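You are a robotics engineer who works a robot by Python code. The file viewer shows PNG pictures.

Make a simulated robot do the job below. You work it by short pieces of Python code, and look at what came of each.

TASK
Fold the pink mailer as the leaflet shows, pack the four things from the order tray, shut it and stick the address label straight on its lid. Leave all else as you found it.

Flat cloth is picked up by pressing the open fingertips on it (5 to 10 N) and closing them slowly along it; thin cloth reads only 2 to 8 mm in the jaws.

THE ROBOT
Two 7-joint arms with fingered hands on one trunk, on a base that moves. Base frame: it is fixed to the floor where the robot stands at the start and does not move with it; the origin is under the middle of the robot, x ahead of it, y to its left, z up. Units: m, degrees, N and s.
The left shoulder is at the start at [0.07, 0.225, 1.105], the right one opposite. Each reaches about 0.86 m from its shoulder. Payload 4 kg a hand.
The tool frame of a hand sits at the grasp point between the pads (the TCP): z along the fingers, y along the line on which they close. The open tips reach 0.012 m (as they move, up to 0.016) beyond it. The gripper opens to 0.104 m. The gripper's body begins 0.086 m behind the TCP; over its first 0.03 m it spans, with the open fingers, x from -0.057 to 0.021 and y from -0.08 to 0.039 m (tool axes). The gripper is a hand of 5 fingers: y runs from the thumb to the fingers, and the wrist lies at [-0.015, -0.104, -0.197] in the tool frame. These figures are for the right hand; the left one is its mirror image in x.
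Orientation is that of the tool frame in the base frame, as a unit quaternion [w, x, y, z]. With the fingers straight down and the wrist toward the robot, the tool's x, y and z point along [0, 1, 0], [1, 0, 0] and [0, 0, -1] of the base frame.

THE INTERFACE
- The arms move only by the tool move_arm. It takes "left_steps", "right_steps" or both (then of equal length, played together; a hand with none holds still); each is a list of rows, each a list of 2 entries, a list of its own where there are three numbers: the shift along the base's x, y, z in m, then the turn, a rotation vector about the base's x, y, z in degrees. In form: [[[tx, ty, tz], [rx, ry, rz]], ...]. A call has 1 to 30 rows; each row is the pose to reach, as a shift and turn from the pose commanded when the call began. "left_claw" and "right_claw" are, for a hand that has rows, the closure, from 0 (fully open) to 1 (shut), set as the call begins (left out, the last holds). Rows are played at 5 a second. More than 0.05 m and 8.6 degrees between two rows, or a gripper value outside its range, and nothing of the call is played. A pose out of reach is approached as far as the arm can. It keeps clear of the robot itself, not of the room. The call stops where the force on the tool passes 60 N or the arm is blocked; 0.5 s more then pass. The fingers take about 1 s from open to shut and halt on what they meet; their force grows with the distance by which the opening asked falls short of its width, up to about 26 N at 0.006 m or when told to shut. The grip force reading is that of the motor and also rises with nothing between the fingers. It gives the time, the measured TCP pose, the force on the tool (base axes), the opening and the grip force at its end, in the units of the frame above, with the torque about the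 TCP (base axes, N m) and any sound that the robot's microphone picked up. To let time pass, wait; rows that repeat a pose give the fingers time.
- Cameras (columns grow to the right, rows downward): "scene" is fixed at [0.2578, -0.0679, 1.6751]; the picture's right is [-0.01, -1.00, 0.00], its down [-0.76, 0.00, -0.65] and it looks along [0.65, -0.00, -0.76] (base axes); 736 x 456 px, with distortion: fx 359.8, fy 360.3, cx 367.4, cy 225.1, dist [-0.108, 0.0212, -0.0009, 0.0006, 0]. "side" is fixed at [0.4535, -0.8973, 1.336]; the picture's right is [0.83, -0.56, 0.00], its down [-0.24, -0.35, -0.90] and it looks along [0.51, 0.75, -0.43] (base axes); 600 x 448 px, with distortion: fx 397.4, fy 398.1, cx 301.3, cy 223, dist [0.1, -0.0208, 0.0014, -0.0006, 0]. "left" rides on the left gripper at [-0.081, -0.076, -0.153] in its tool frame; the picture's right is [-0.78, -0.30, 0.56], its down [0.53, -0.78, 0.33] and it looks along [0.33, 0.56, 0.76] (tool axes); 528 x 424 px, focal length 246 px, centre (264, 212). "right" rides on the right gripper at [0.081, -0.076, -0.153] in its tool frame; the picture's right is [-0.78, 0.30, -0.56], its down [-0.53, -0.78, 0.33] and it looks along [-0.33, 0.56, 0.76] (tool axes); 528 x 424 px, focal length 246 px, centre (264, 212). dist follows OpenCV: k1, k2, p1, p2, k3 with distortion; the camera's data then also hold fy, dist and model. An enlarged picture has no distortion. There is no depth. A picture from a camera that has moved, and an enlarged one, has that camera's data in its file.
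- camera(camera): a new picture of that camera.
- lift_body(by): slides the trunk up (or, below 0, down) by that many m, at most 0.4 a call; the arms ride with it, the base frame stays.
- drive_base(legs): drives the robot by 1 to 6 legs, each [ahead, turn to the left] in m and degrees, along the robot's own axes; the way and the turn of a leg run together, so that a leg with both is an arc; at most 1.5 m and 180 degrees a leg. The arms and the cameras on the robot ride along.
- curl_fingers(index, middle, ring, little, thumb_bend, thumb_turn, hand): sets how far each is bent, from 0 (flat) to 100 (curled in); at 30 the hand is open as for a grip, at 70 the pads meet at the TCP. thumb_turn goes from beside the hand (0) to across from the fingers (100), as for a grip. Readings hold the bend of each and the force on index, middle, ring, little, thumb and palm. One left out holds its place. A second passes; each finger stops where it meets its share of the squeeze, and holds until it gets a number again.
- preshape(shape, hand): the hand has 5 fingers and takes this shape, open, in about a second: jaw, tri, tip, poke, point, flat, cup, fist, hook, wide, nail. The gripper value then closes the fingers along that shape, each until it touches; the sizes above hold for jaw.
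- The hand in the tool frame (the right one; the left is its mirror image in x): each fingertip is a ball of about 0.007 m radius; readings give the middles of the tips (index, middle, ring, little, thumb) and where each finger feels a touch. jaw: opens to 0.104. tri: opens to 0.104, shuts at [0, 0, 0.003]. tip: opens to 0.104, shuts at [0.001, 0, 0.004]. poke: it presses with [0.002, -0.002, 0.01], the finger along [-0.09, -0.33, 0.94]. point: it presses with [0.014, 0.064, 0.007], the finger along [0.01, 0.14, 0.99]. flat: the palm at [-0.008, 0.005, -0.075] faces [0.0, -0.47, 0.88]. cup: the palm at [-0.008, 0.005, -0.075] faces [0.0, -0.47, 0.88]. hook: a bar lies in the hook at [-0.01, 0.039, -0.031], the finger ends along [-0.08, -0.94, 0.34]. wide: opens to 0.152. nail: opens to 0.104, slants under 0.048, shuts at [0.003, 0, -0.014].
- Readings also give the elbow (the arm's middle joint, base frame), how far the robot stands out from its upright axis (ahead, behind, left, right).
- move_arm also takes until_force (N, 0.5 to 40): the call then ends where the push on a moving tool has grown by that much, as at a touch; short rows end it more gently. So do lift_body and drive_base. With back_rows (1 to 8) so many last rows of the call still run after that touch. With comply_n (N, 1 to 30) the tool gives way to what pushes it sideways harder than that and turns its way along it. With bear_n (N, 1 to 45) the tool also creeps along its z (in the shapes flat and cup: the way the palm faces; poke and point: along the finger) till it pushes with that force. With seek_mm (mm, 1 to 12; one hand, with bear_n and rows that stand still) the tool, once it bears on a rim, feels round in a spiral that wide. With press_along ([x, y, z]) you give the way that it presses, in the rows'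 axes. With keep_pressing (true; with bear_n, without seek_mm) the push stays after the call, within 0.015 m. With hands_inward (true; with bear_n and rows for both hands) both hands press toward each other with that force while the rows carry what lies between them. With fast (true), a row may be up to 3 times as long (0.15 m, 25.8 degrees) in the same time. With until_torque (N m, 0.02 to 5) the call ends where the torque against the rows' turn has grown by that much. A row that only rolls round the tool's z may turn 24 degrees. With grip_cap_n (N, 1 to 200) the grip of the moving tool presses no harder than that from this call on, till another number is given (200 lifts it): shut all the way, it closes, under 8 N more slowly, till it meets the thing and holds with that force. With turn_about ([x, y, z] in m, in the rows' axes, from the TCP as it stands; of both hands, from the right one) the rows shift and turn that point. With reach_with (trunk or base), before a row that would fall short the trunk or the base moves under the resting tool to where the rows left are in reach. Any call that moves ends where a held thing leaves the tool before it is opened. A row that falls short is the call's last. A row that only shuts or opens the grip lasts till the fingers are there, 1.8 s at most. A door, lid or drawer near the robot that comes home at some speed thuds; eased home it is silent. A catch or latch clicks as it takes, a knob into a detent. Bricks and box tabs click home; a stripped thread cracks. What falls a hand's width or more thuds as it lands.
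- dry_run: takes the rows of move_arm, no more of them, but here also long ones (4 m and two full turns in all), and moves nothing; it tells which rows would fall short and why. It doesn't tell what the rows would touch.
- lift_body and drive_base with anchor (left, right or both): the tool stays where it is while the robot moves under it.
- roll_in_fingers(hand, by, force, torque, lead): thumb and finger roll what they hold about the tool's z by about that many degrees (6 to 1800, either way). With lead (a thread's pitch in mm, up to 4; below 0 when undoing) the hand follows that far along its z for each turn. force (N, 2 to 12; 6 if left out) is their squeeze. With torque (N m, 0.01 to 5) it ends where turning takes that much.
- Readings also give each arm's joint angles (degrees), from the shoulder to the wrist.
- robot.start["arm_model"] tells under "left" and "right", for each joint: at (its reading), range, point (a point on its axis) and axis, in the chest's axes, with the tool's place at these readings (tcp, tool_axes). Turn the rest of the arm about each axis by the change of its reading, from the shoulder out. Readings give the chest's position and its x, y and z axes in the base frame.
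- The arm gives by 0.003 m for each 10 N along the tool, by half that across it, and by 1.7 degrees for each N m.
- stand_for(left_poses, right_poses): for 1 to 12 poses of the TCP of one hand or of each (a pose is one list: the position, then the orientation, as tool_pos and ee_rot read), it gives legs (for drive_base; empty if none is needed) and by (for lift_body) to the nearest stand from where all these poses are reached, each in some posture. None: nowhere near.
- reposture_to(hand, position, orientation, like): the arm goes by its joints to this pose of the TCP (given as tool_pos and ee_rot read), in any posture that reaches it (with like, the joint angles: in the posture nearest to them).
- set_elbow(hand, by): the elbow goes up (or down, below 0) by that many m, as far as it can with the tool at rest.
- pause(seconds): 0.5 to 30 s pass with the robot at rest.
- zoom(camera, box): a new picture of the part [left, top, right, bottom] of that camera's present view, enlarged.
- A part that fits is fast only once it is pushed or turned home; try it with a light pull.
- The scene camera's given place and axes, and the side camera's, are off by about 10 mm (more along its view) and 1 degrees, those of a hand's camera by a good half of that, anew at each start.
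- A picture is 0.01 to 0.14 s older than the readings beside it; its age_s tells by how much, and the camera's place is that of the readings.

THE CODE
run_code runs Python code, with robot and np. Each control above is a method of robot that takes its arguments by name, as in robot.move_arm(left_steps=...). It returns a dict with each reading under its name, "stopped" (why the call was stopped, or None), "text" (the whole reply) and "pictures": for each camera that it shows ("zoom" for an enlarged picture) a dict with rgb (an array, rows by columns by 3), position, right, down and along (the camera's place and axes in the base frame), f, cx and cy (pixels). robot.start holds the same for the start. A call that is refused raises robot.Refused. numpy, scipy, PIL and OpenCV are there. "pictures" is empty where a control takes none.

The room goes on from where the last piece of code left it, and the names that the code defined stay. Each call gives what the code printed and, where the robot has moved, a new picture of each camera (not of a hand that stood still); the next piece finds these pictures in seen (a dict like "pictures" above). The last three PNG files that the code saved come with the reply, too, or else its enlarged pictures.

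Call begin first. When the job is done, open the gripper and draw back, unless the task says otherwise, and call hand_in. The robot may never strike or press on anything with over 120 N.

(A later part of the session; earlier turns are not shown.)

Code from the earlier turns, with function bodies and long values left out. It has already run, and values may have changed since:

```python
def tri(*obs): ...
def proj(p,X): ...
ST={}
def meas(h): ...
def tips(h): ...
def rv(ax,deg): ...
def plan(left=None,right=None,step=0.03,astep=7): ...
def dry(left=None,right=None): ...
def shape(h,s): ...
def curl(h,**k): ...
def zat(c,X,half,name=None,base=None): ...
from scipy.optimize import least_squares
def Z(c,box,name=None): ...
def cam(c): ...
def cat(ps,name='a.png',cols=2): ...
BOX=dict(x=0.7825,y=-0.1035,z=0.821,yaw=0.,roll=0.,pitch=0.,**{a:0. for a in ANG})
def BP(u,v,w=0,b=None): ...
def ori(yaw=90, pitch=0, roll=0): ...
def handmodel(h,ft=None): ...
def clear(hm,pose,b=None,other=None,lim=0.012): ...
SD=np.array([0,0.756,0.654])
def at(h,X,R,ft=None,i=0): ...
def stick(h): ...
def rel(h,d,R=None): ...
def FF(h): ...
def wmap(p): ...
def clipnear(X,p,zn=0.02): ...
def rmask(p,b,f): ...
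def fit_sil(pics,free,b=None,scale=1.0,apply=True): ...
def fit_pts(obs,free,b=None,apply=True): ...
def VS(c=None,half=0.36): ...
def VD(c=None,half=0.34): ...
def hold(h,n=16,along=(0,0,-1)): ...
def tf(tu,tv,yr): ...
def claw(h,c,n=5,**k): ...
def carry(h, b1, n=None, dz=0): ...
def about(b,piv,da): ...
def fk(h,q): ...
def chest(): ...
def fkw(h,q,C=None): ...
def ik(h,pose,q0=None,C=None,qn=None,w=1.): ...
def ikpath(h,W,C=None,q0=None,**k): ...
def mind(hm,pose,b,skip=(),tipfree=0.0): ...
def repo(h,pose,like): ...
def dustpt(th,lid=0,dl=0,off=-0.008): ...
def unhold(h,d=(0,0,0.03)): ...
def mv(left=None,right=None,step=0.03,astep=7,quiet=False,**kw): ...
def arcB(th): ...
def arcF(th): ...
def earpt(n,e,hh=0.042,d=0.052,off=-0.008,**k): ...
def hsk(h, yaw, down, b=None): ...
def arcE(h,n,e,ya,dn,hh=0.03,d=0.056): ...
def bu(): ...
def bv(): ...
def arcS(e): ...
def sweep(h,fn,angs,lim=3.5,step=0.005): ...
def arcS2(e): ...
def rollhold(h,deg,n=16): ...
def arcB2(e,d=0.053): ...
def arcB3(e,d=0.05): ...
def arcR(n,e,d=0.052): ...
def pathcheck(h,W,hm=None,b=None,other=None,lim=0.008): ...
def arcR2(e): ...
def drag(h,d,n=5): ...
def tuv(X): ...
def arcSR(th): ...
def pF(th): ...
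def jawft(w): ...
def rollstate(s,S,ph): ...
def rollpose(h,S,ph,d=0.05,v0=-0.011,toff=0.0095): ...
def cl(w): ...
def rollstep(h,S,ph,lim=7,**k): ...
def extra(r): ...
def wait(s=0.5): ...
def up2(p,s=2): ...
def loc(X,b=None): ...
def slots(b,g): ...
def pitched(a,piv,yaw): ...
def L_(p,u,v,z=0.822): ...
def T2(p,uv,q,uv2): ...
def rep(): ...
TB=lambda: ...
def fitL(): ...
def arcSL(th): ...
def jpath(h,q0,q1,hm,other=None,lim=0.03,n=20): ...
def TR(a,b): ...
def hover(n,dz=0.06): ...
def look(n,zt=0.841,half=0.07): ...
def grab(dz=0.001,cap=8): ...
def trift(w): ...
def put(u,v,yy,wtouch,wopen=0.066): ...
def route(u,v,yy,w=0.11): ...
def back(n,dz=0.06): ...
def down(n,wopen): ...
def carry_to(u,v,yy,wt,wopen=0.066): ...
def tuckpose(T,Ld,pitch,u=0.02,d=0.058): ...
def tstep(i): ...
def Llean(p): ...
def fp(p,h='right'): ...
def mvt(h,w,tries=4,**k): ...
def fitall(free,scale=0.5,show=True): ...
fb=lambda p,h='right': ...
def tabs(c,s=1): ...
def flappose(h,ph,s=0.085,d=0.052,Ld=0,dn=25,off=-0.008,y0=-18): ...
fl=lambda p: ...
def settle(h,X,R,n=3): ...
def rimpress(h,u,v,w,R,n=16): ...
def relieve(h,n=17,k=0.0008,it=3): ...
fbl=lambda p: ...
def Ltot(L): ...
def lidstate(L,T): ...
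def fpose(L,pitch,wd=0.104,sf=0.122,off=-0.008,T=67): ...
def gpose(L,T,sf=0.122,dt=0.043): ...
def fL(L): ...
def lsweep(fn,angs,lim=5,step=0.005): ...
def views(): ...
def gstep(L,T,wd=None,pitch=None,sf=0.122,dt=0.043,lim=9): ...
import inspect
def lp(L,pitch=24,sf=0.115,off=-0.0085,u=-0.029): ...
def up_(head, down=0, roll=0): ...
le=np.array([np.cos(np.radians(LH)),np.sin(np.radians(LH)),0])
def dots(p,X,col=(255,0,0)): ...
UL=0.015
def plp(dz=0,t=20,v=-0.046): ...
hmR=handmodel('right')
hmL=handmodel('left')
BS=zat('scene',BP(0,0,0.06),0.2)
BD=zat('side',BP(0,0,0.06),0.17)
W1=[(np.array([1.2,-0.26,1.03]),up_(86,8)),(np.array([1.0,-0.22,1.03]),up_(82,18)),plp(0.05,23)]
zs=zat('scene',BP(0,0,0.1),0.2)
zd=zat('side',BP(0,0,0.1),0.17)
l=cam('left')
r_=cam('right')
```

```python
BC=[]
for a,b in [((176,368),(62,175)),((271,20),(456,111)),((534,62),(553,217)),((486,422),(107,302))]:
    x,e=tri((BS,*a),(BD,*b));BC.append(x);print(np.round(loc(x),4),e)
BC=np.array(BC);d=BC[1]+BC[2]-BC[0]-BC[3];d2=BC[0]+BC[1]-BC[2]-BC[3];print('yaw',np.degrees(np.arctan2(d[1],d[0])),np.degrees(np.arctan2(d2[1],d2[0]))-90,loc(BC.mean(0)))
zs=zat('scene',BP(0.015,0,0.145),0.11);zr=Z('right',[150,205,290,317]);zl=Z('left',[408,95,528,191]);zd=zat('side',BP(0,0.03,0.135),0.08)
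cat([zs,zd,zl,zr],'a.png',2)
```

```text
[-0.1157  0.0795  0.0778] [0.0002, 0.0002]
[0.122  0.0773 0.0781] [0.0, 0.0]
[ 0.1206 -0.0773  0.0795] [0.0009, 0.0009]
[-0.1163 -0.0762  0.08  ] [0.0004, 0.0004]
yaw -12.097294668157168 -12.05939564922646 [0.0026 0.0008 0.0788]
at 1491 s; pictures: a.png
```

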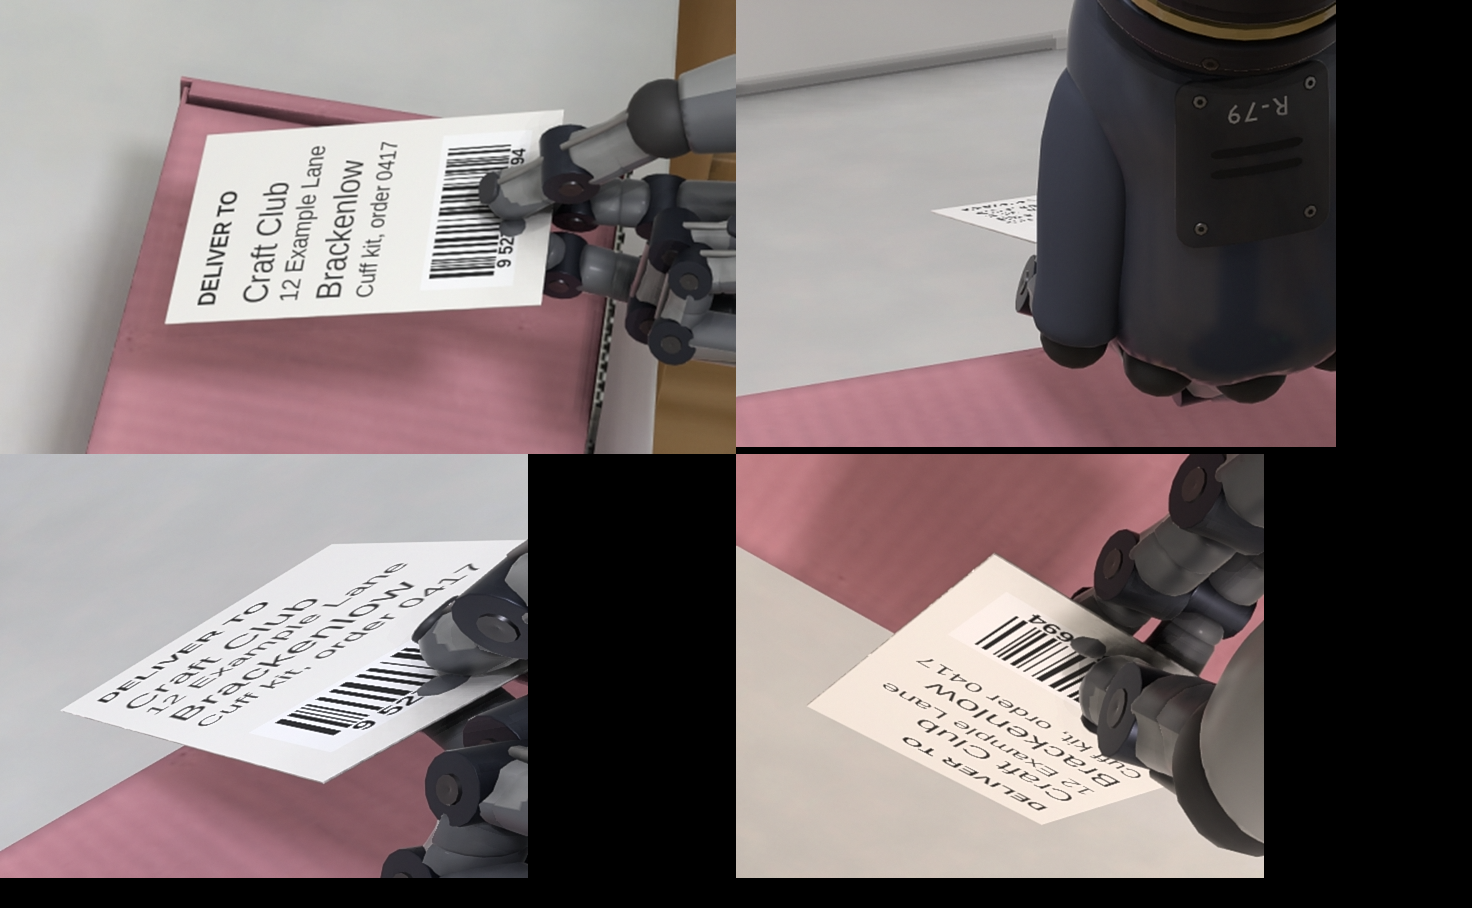

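```python
from scipy.spatial.transform import Rotation as Rot_
c_=BC.mean(0);BOX['x'],BOX['y']=c_[0],c_[1];BOX['yaw']=-12.05
LW,LL=0.076,0.114
LM=np.array([[-LW/2,LL/2,0],[LW/2,LL/2,0],[LW/2,-LL/2,0],[-LW/2,-LL/2,0]])
def fitlab(obs,x0):
    def res(x):
        X=x[:3]+Rot_.from_rotvec(x[3:]).apply(LM);o=[]
        for p,i,u,v in obs:
            s=np.linalg.norm(X[i]-p['position'])/p['f']*1000
            o.extend((proj(p,X[i])[0]-[u,v])*s)
        return np.array(o)
    s=least_squares(res,x0);print('res mm',np.round(s.fun,1));return s.x[:3],Rot_.from_rotvec(s.x[3:])
obs=[(zs,0,165,324),(zs,1,207,135),(zs,2,564,110),(zs,3,541,305),(zd,0,195,211),(zl,0,61,256),(zl,1,333,90),(zl,3,325,328),(zr,2,258,100),(zr,1,71,252),(zr,0,307,370)]
x0=np.r_[BP(0.015,0,0.15),(rv('z',-12)*rv('x',-20)).as_rotvec()]
pl_,Rl_=fitlab(obs,x0)
print(np.round(loc(pl_+Rl_.apply(LM)),4),(rv('z',-BOX['yaw'])*Rl_).as_euler('ZXY',degrees=True))
pm,Rm=meas('right');LT=(Rm.inv().apply(pl_-pm),Rm.inv()*Rl_);print(LT[0],np.round(LT[0]+LT[1].apply(LM),4))
for sub in ([o for o in obs if o[0] is zs or o[0] is zd],[o for o in obs if o[0] is zs or o[0] is zr]):
    a,b=fitlab(sub,x0);print(np.round(loc(a),4),(rv('z',-BOX['yaw'])*b).as_euler('ZXY',degrees=True))
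```

```text
res mm [-1.4  1.4 -1.4  1.5 -1.2  0.9 -1.3  1.1 -3.2 -0.3  2.2 -1.   2.9 -1.2  2.4 -0.9  1.2  2.1  1.6  0.9  0.6  1. ]
[[-0.0292  0.0552  0.1345]
 [ 0.0468  0.0572  0.1331]
 [ 0.0504 -0.0512  0.1679]
 [-0.0256 -0.0533  0.1694]] [  1.895  -17.8033   1.1307]
[-0.0042 -0.0047  0.0514] [[-0.0438 -0.0101  0.1071]
 [ 0.0322 -0.0091  0.1093]
 [ 0.0354  0.0006 -0.0042]
 [-0.0405 -0.0004 -0.0065]]
res mm [-0.1 -0.2 -0.   0.   0.1 -0.   0.  -0.  -0.2  0.2]
[0.0134 0.001  0.1502] [  1.8942 -17.3903   1.1303]
res mm [-0.   0.1 -0.2  0.1  0.1 -0.1  0.3  0.1  0.1  0.1  0.1 -0.1 -0.3  0. ]
[0.0126 0.0009 0.1511] [  2.0751 -17.336    1.0476]
at 1491 s; pictures: none, as the robot has not moved
```

```python
pl_,Rl_=fitlab([o for o in obs if o[0] is zs or o[0] is zd or o[0] is zr],x0);pl2,_=fitlab([o for o in obs if o[0] is zs or o[0] is zd],x0)
LT=(Rm.inv().apply(pl2-pm),Rm.inv()*Rl_)
def labpose(dz,t=18,u=UL,v=0.059,yaw=0):
    R=rv('z',BOX['yaw']+yaw)*rv('x',-t);c=BP(u,v,0.078+dz)-R.apply([0,LL/2,0]);Rt=R*LT[1].inv();return (c-Rt.apply(LT[0]),Rt)
hmR=handmodel('right');print(clear(hmR,labpose(0),None,None,0.03))
mv(right=labpose(0.025),step=0.01,astep=2);wait()
mv(right=labpose(0.006),step=0.005,until_force=2.5);wait()
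def labnow(): p,R=meas('right');return p+R.apply(LT[0]+LT[1].apply(LM))
print(np.round(loc(labnow()),4))
zs=zat('scene',BP(0.015,0,0.09),0.13);zr=zat('right',BP(0.015,0,0.09),0.1);zl=zat('left',BP(0.015,0,0.09),0.08);zd=zat('side',BP(0,0,0.09),0.11)
cat([dots(p,labnow()) for p in (zs,zd,zl,zr)],'a.png',2)
```

```text
res mm [ 0.   0.  -0.1 -0.1  0.1 -0.2  0.3  0.1 -0.9 -0.2  0.1  0.  -0.1 -0.3 -0.4 -0.4]
res mm [-0.1 -0.2 -0.   0.   0.1 -0.   0.  -0.  -0.2  0.2]
{'F': 'middle 12', 'Lid': 'middle 14', 'Tuck': 'middle 14'}
right pos [ 0.8236 -0.1772  0.9589] err [1.3 0.3 0.2] aerr 0.3 F [0.6, -0.3, 0.8] w 0.0002 ff [2.3, 3.1, 0.0, 0.0, 5.5, 0.0] q [41.5, -1.7, -80.9, 78.0, 10.8, -85.3, -97.1]
right pos [ 0.8226 -0.1772  0.9393] err [ 0.3  0.3 -0.4] aerr 0.5 F [-0.2, -0.7, -0.2] w 0.0002 ff [2.4, 3.1, 0.1, 0.0, 5.5, 0.0] q [45.0, -2.1, -87.7, 74.4, 15.2, -81.2, -91.9]
[[-0.0235  0.0591  0.0842]
 [ 0.0525  0.0595  0.0843]
 [ 0.0531 -0.049   0.1193]
 [-0.0229 -0.0494  0.1192]]
at 1495 s; pictures: scene, right, side, a.png
```

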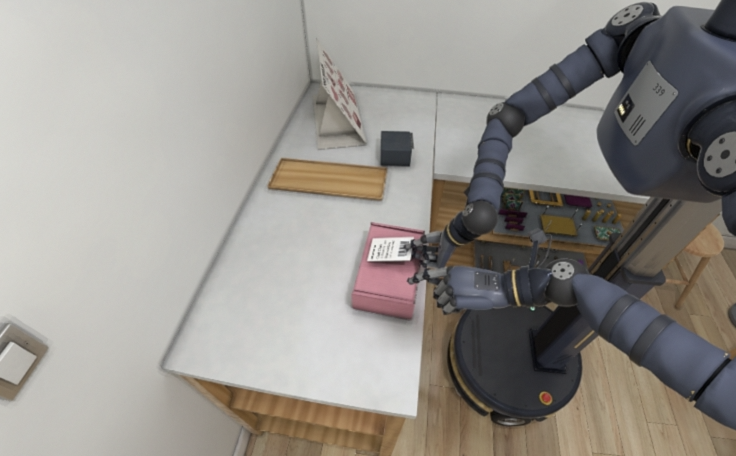

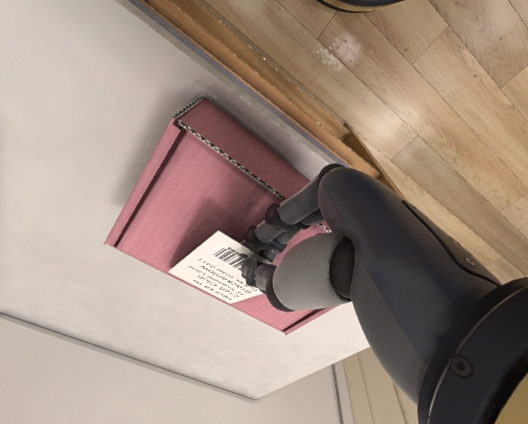

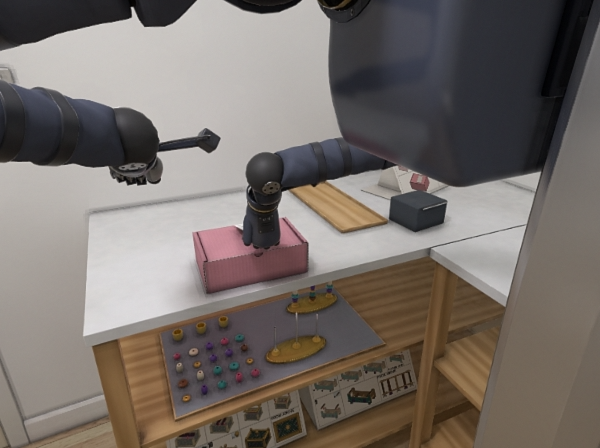

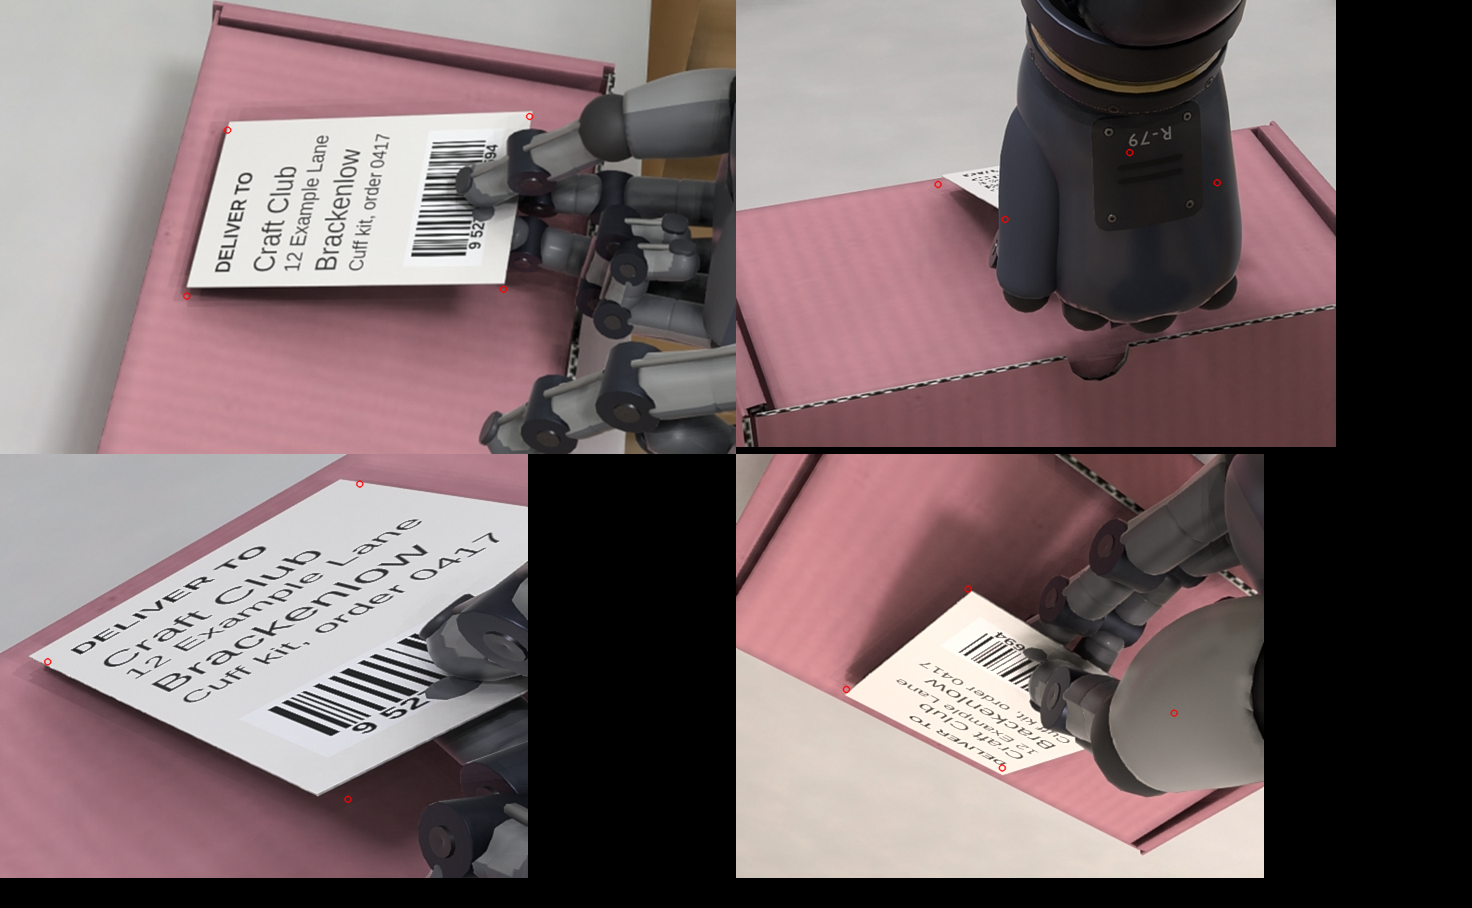

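```python
obs=[(zs,0,187,288),(zs,1,230,122),(zs,2,533,111),(zs,3,504,283),(zd,0,206,175),(zr,2,236,137),(zr,1,110,240),(zr,0,268,320)]
pl_,Rl_=fitlab(obs,x0);print(np.round(loc(pl_+Rl_.apply(LM)),4),(rv('z',-BOX['yaw'])*Rl_).as_euler('ZXY',degrees=True))
pm,Rm=meas('right');LT=(Rm.inv().apply(pl_-pm),Rm.inv()*Rl_)
print('lid back edge',L_(zs,98,453,0.821+0.078),L_(zs,211,26,0.821+0.078))
Rl=ori(10,15)
WL=[at('left',BP(-0.16,-0.03,0.22),ori(45,20)),at('left',BP(-0.12,0.04,0.19),Rl),at('left',BP(UL,0.044,0.125),Rl)]
print(dry(left=WL))
hmL=handmodel('left');oth=(hmR,meas('right'))
P=plan(left=WL,step=0.02,astep=5)['left']
for w in P[::3]+[P[-1]]: print(clear(hmL,w,None,oth,0.04),end=' ')
```

```text
res mm [ 0.5  0.3  0.4  0.8  0.3  0.4  0.8  0.3 -1.6  0.2 -0.7  0.5 -1.  -0.3 -1.5  0.1]
[[-0.0233  0.0583  0.088 ]
 [ 0.0527  0.0582  0.0875]
 [ 0.0527 -0.0504  0.1222]
 [-0.0233 -0.0503  0.1227]] [ -0.0105 -17.7095   0.3925]
lid back edge [-0.0887  0.0759  0.078 ] [0.1062 0.0764 0.078 ]
every row is in reach
left fingertips at the last pose, as now bent (base frame): [[0.841, -0.093, 0.946], [0.757, -0.084, 0.984], [0.751, -0.07, 0.989], [0.747, -0.058, 0.993], [0.807, -0.097, 0.972]]
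{} {} {} {} {} {} {} {} {}
at 1495 s; pictures: scene, side
```

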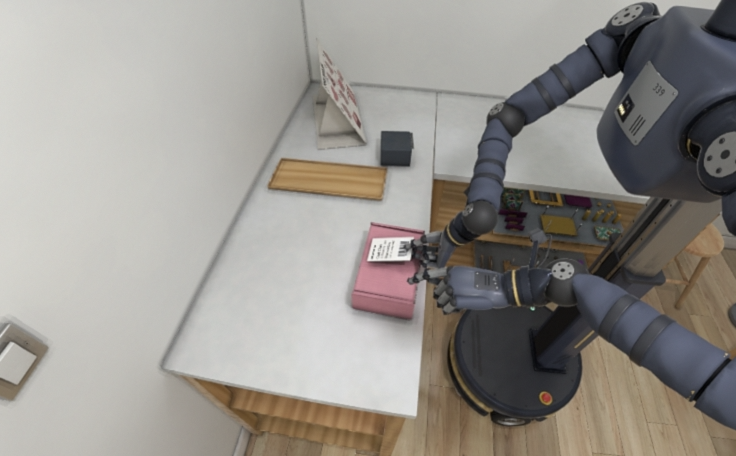

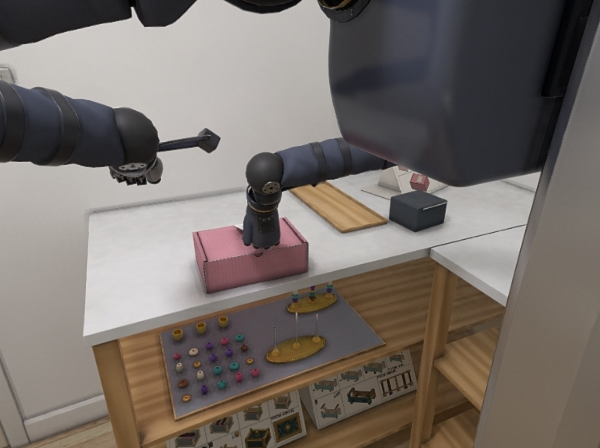

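```python
mv(left=WL,step=0.022,astep=5);wait()
print(np.round(loc(labnow()),4),loc(tips('left'))[0],ST['left_elbow'])
zs=zat('scene',BP(0.015,0,0.09),0.16);zr=zat('right',BP(0.015,0.03,0.09),0.12);zl=zat('left',BP(0.015,0,0.09),0.12);zd=zat('side',BP(0,0,0.1),0.14)
cat([dots(p,np.r_[labnow(),tips('left')[:1]]) for p in (zs,zd,zl,zr)],'a.png',2)
```

```text
left pos [ 0.7804 -0.0907  0.929 ] err [ 0.8 -1.9 -0.4] aerr 0.2 F [-0.2, -0.2, -0.6] w 0.0278 ff [0.0, 0.1, 0.1, 0.1, 0.0, 0.1] q [72.8, 28.7, -123.4, 57.1, 4.5, 32.5, 67.3]
[[-0.023   0.0584  0.088 ]
 [ 0.053   0.0582  0.0875]
 [ 0.053  -0.0504  0.1222]
 [-0.023  -0.0502  0.1227]] [0.0163 0.0444 0.1249] [0.5055, -0.2984, 1.3036]
at 1500 s; pictures: scene, left, side, a.png
```

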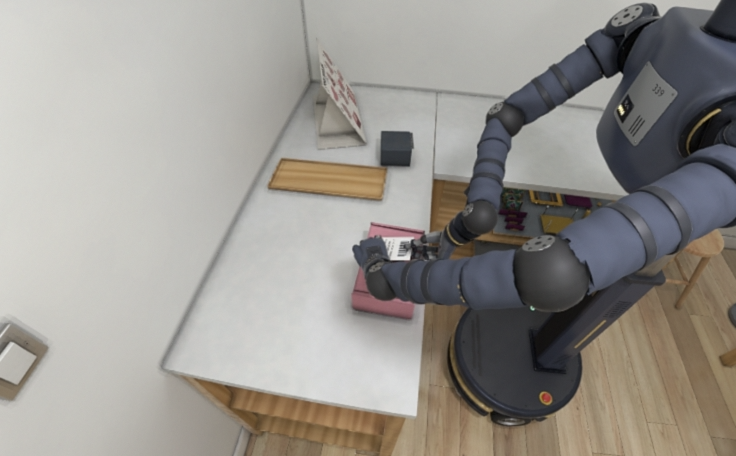

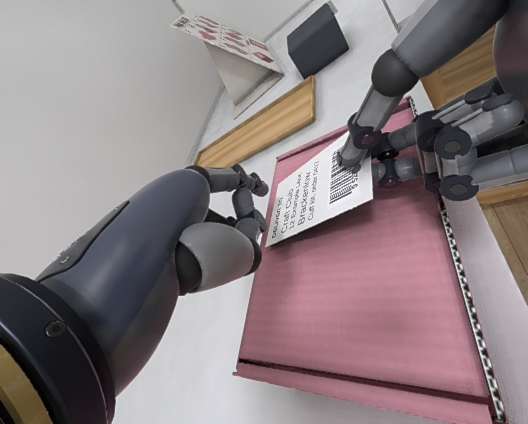

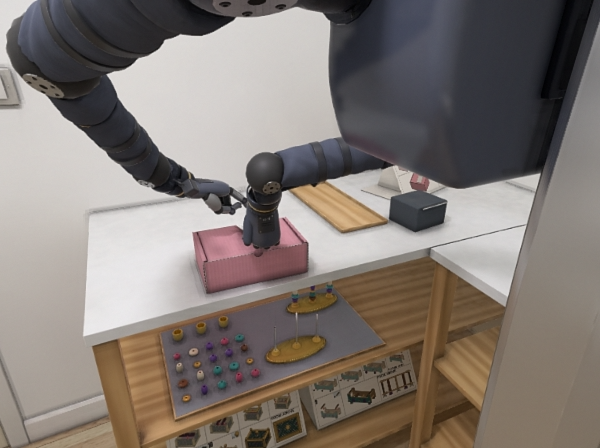

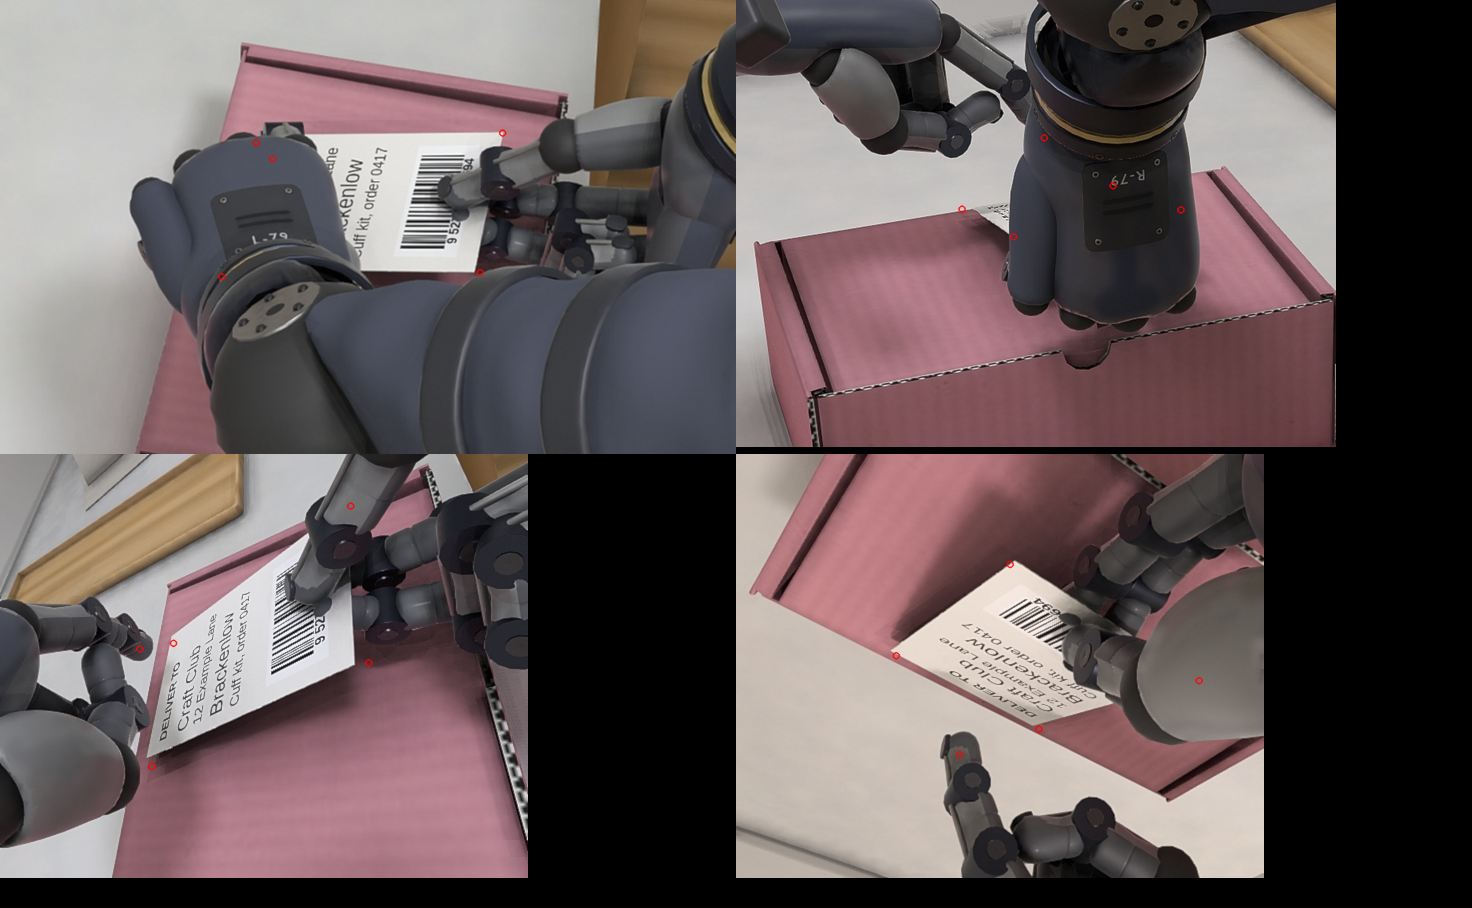

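```python
print(clear(hmR,labpose(-0.001,16.5),None,None,0.03))
for dz in (0.005,0.002,0.0,-0.0015):
    r=mv(right=labpose(dz,16.5),step=0.003,astep=1,until_force=2.5,quiet=True);wait()
    print(dz,np.round(loc(labnow()),4)[[0,1]].tolist(),FF('right'),ST['right_finger forces'])
    if r['stopped']: break
zr=zat('right',BP(0.015,0.02,0.085),0.1);zl=zat('left',BP(0.015,0,0.09),0.1)
cat([dots(p,np.r_[labnow(),tips('left')[:1]]) for p in (zl,zr)],'a.png',2)
```

```text
{'F': 'middle 4', 'Lid': 'middle 7', 'Tuck': 'middle 7'}
0.005 [[-0.0213, 0.0588, 0.0827], [0.0547, 0.0586, 0.0828]] [-0.3 -1.1  0.4] [2.7, 3.1, 0.0, 0.0, 5.7, 0.0]
0.002 [[-0.0218, 0.0596, 0.0802], [0.0542, 0.0594, 0.0803]] [0.1 0.3 0.1] [2.6, 3.0, 0.0, 0.1, 5.9, 0.0]
0.0 [[-0.0217, 0.0585, 0.0772], [0.0543, 0.0583, 0.0773]] [-0.4 -0.1  0.5] [2.4, 3.1, 0.0, 0.0, 5.4, 0.1]
-0.0015 [[-0.0222, 0.0593, 0.0759], [0.0538, 0.0589, 0.0759]] [ 0.2 -0.2  1.4] [2.2, 4.2, 0.1, 0.0, 5.7, 0.1]
at 1505 s; pictures: scene, right, side, a.png
```

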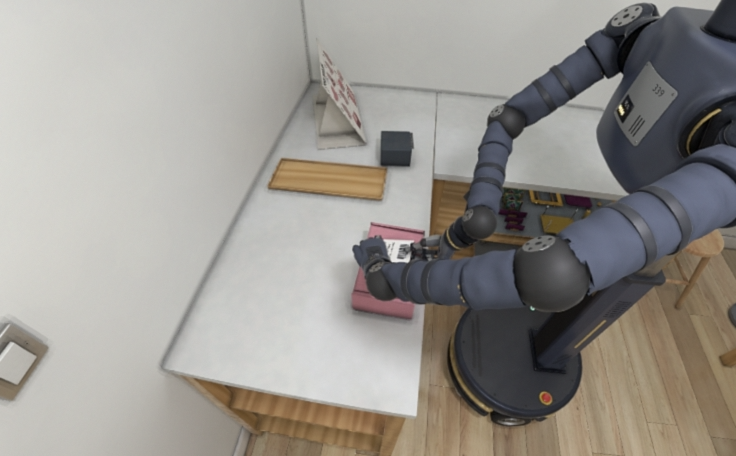

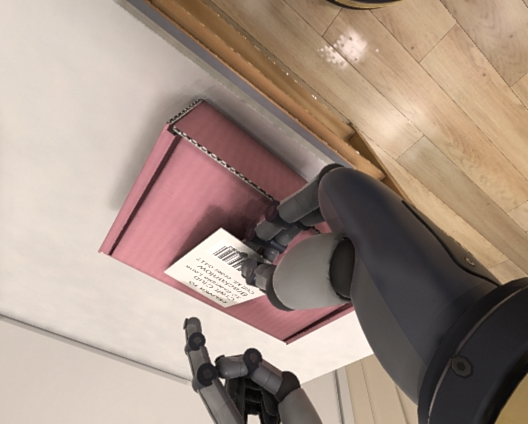

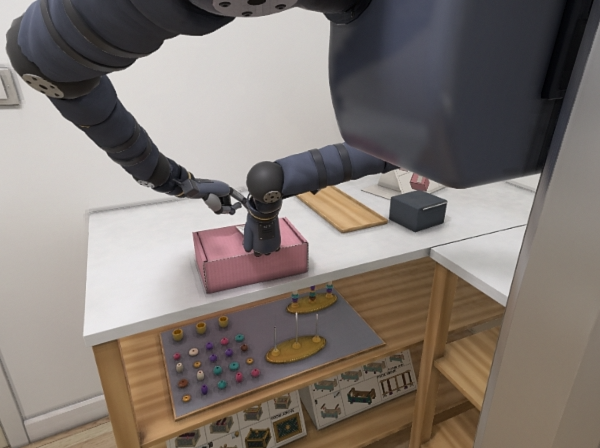

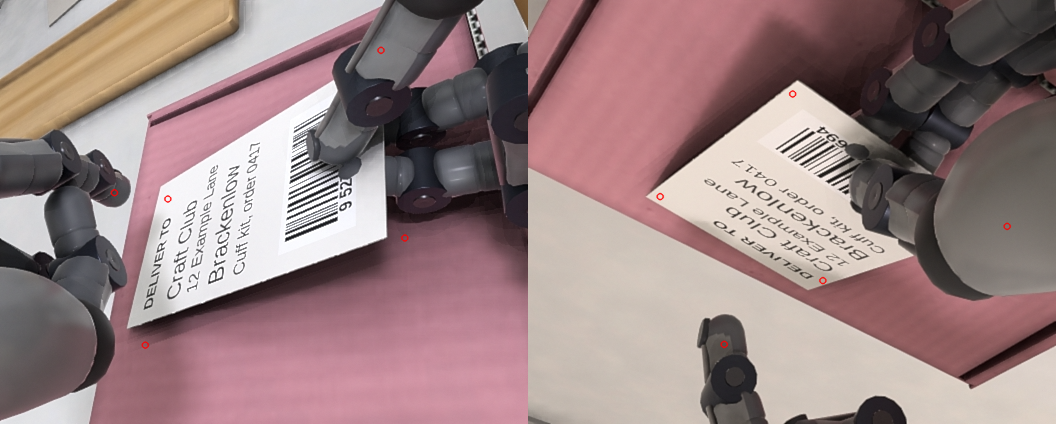

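```python
obs=[(zl,0,128,328),(zl,1,161,186),(zl,3,386,237),(zr,2,269,82),(zr,1,118,196),(zr,0,280,289)]
for sub in (obs,obs[:3],obs[3:]):
    a,b=fitlab(sub,np.r_[pl_-[0,0,0.01],Rl_.as_rotvec()]);print(np.round(loc(a+b.apply(LM)),4).tolist(),(rv('z',-BOX['yaw'])*b).as_euler('ZXY',degrees=True))
wait();print(ST['right_fingertips'],ST['right_touch'],ST['right_finger forces'],ST['right_mean force'])
z2=zat('left',BP(0.015,-0.065,0.09),0.05);z3=zat('side',BP(0.015,-0.06,0.085),0.06);z4=zat('scene',BP(0.015,-0.03,0.09),0.09)
cat([z2,z3,z4],'a.png',2)
```

```text
res mm [ 0.7  0.6  1.5  1.   1.4  0.3 -0.7  1.  -0.5  0.3 -1.7  1.1]
[[-0.0173, 0.0638, 0.0814], [0.0586, 0.0596, 0.0786], [0.0536, -0.0507, 0.1068], [-0.0222, -0.0466, 0.1096]] [ -2.5776 -14.3156   2.2132]
res mm [-0. -0.  0.  0. -0. -0.]
[[-0.0164, 0.0648, 0.0815], [0.0595, 0.0608, 0.0797], [0.0542, -0.0495, 0.1079], [-0.0217, -0.0455, 0.1097]] [ -2.7202 -14.3295   1.3509]
res mm [ 0. -0.  0. -0.  0.  0.]
[[-0.0172, 0.0606, 0.0817], [0.0587, 0.057, 0.0798], [0.0541, -0.0534, 0.108], [-0.0217, -0.0498, 0.1099]] [ -2.3527 -14.2947   1.456 ]
[[0.0087, 0.0048, 0.0038], [-0.0091, 0.0031, 0.0032], [-0.025, -0.0042, -0.0666], [-0.037, -0.0051, -0.0708], [0.0, -0.0064, 0.0018]] [[0.0096, -0.001, 0.0031], [-0.009, -0.0021, 0.0025], None, None, [-0.0006, -0.0028, 0.0031]] [2.3, 4.5, 0.0, 0.1, 5.7, 0.1] [-0.41, -0.03, 1.06]
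at 1505 s; pictures: scene, side, a.png
```

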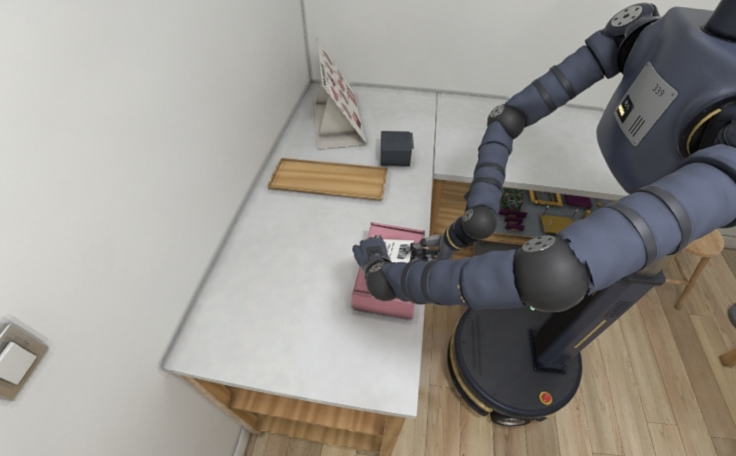

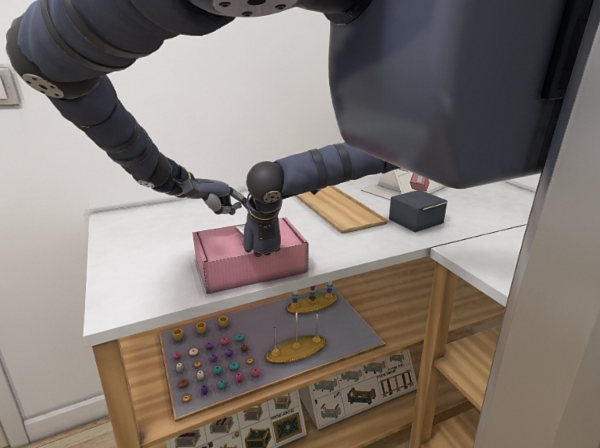

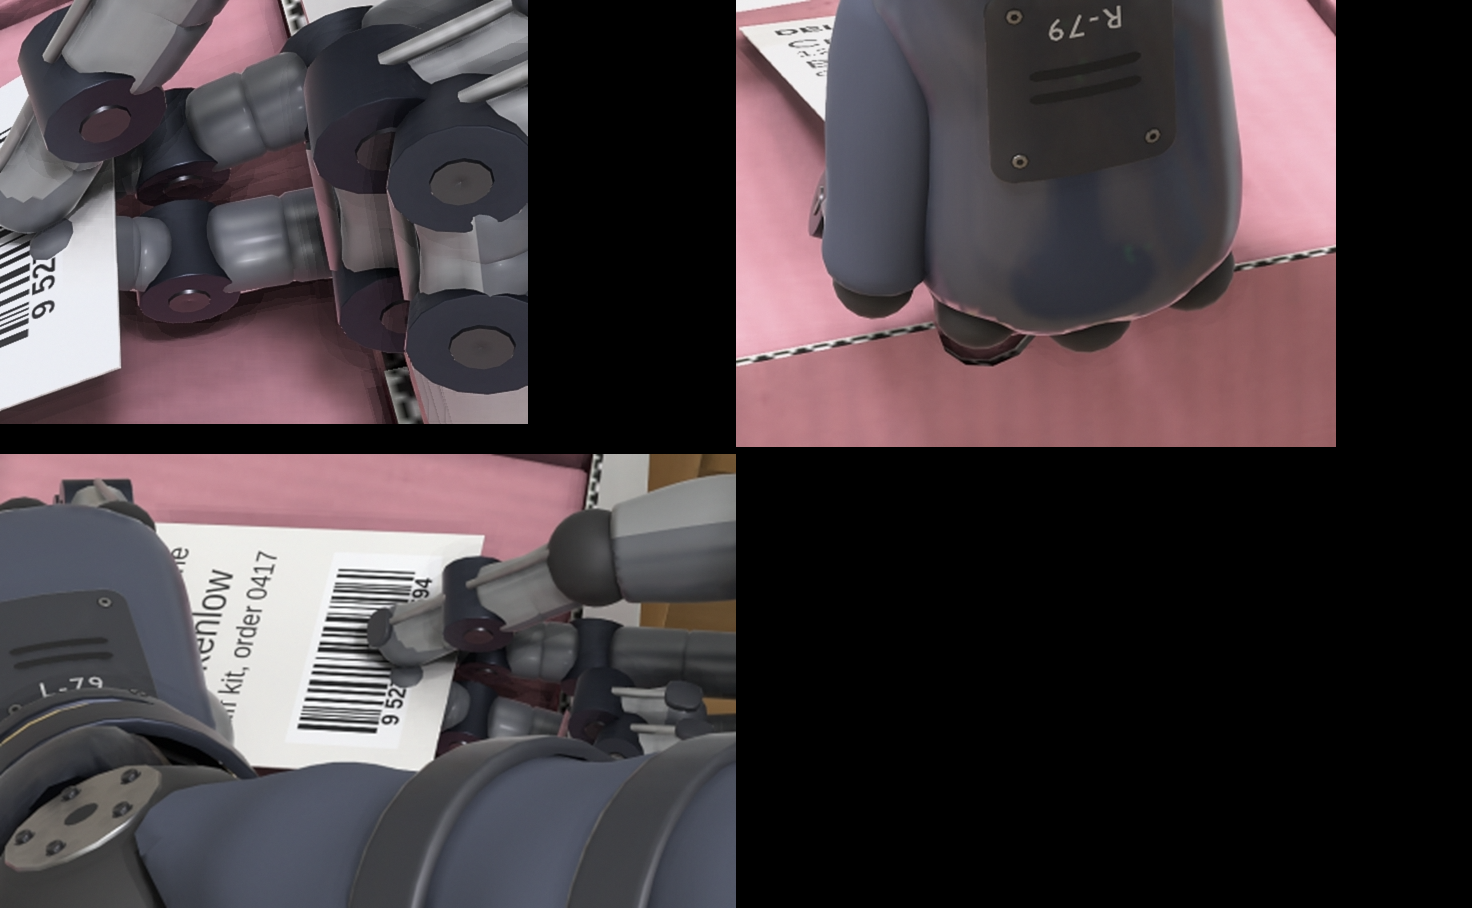

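```python
mv(right=labpose(0.006,19),step=0.003,astep=1,quiet=True);wait(1)
print(FF('right'),ST['right_finger forces'],ST['right_mean force'])
zr=zat('right',BP(0.015,0.02,0.095),0.085);zl=zat('left',BP(0.015,0,0.10),0.085);zd=zat('side',BP(0,0.03,0.09),0.06)
cat([zl,zr,zd],'a.png',3)
```

```text
[-0.6 -0.1  0. ] [2.4, 3.4, 0.1, 0.0, 5.6, 0.0] [0.15, 0.08, -0.39]
at 1508 s; pictures: scene, right, side, a.png
```

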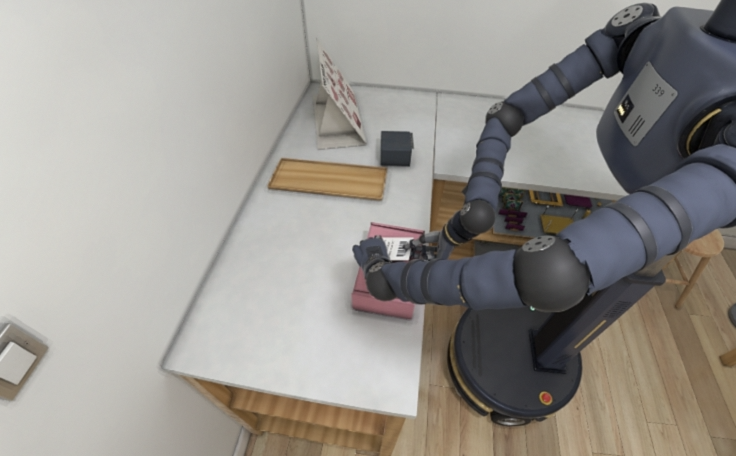

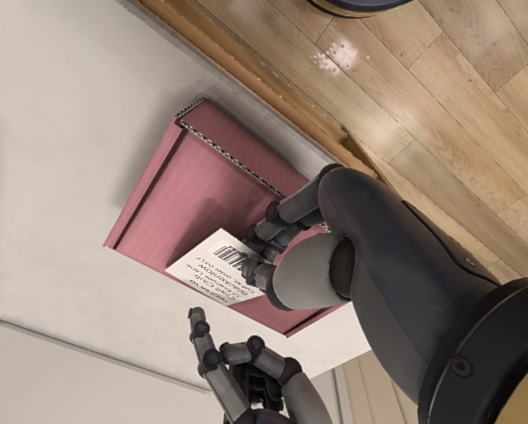

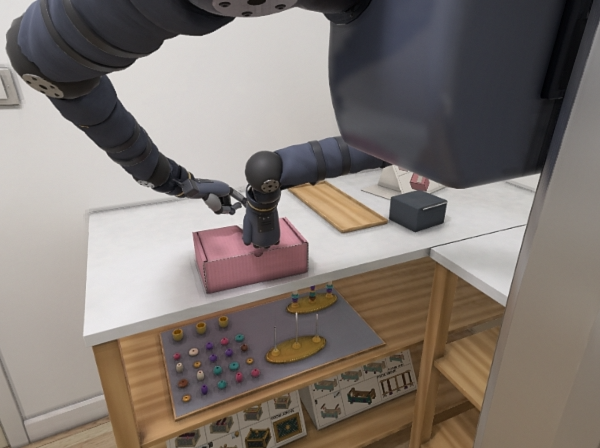

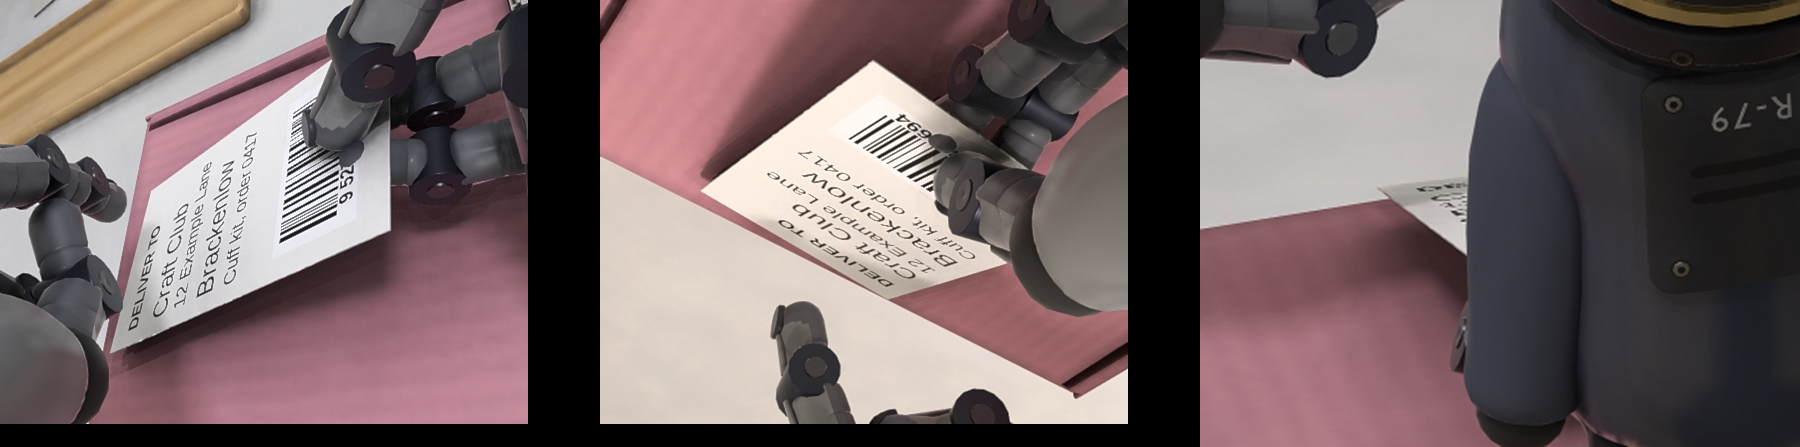

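```python
obs=[(zl,0,110,353),(zl,1,151,191),(zl,3,390,231),(zr,2,273,61),(zr,1,101,190),(zr,0,289,299),(zd,0,178,188)]
for sub in (obs[:3],obs[3:6],obs[3:],obs):
    a,b=fitlab(sub,np.r_[pl_,Rl_.as_rotvec()]);print(np.round(loc(a+b.apply(LM)),4).tolist(),(rv('z',-BOX['yaw'])*b).as_euler('ZXY',degrees=True))
e0,e1=L_(zr,0,158,0.899),L_(zr,460,389,0.899);print('back edge, right cam',e0,e1,np.degrees(np.arctan2(*(e0-e1)[[1,0]])))
a,b=fitlab(obs[3:6],np.r_[pl_,Rl_.as_rotvec()])
pm,Rm=meas('right');LT=(Rm.inv().apply(a-pm),Rm.inv()*b)
print(clear(hmR,labpose(0,19),None,None,0.03))
mv(right=labpose(0.005,19),step=0.003,astep=1,quiet=True);wait(1)
print(np.round(loc(labnow()),4))
zr=zat('right',BP(0.015,0.02,0.095),0.085);zl=zat('left',BP(0.015,0,0.10),0.085);zd=zat('side',BP(0,0.03,0.09),0.06)
cat([dots(p,labnow()) for p in (zl,zr,zd)],'a.png',3)
```

```text
res mm [-0.  0.  0.  0. -0. -0.]
[[-0.0169, 0.0656, 0.0885], [0.0589, 0.0616, 0.0861], [0.0542, -0.0474, 0.1191], [-0.0217, -0.0434, 0.1215]] [ -2.4982 -16.814    1.8731]
res mm [-0.  0. -0. -0.  0. -0.]
[[-0.019, 0.0605, 0.0883], [0.0569, 0.0571, 0.0861], [0.053, -0.0517, 0.1197], [-0.0229, -0.0484, 0.1219]] [ -2.0373 -17.1209   1.7339]
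res mm [ 0.   0.  -0.4 -0.2  0.2  0.  -0.3 -0. ]
[[-0.0183, 0.0586, 0.0897], [0.0576, 0.0552, 0.0876], [0.0536, -0.0535, 0.1219], [-0.0223, -0.05, 0.1239]] [ -2.1202 -17.4927   1.6324]
res mm [ 1.5  1.   2.3  0.9  1.8  0.2 -0.8  1.4 -1.2  0.2 -2.3  1.2 -1.4 -0.8]
[[-0.0184, 0.0634, 0.0884], [0.0574, 0.0591, 0.0853], [0.0526, -0.0496, 0.1194], [-0.0232, -0.0452, 0.1225]] [ -2.5336 -17.4074   2.4043]
back edge, right cam [0.0878 0.0766 0.078 ] [-0.1131  0.0766  0.078 ] 0.0
res mm [-0.  0. -0. -0.  0. -0.]
{'F': 'middle 11', 'Lid': 'middle 14', 'Tuck': 'middle 14'}
[[-0.0215  0.0599  0.0828]
 [ 0.0545  0.0602  0.0828]
 [ 0.0548 -0.0476  0.1199]
 [-0.0212 -0.0478  0.12  ]]
at 1510 s; pictures: scene, right, side, a.png
```

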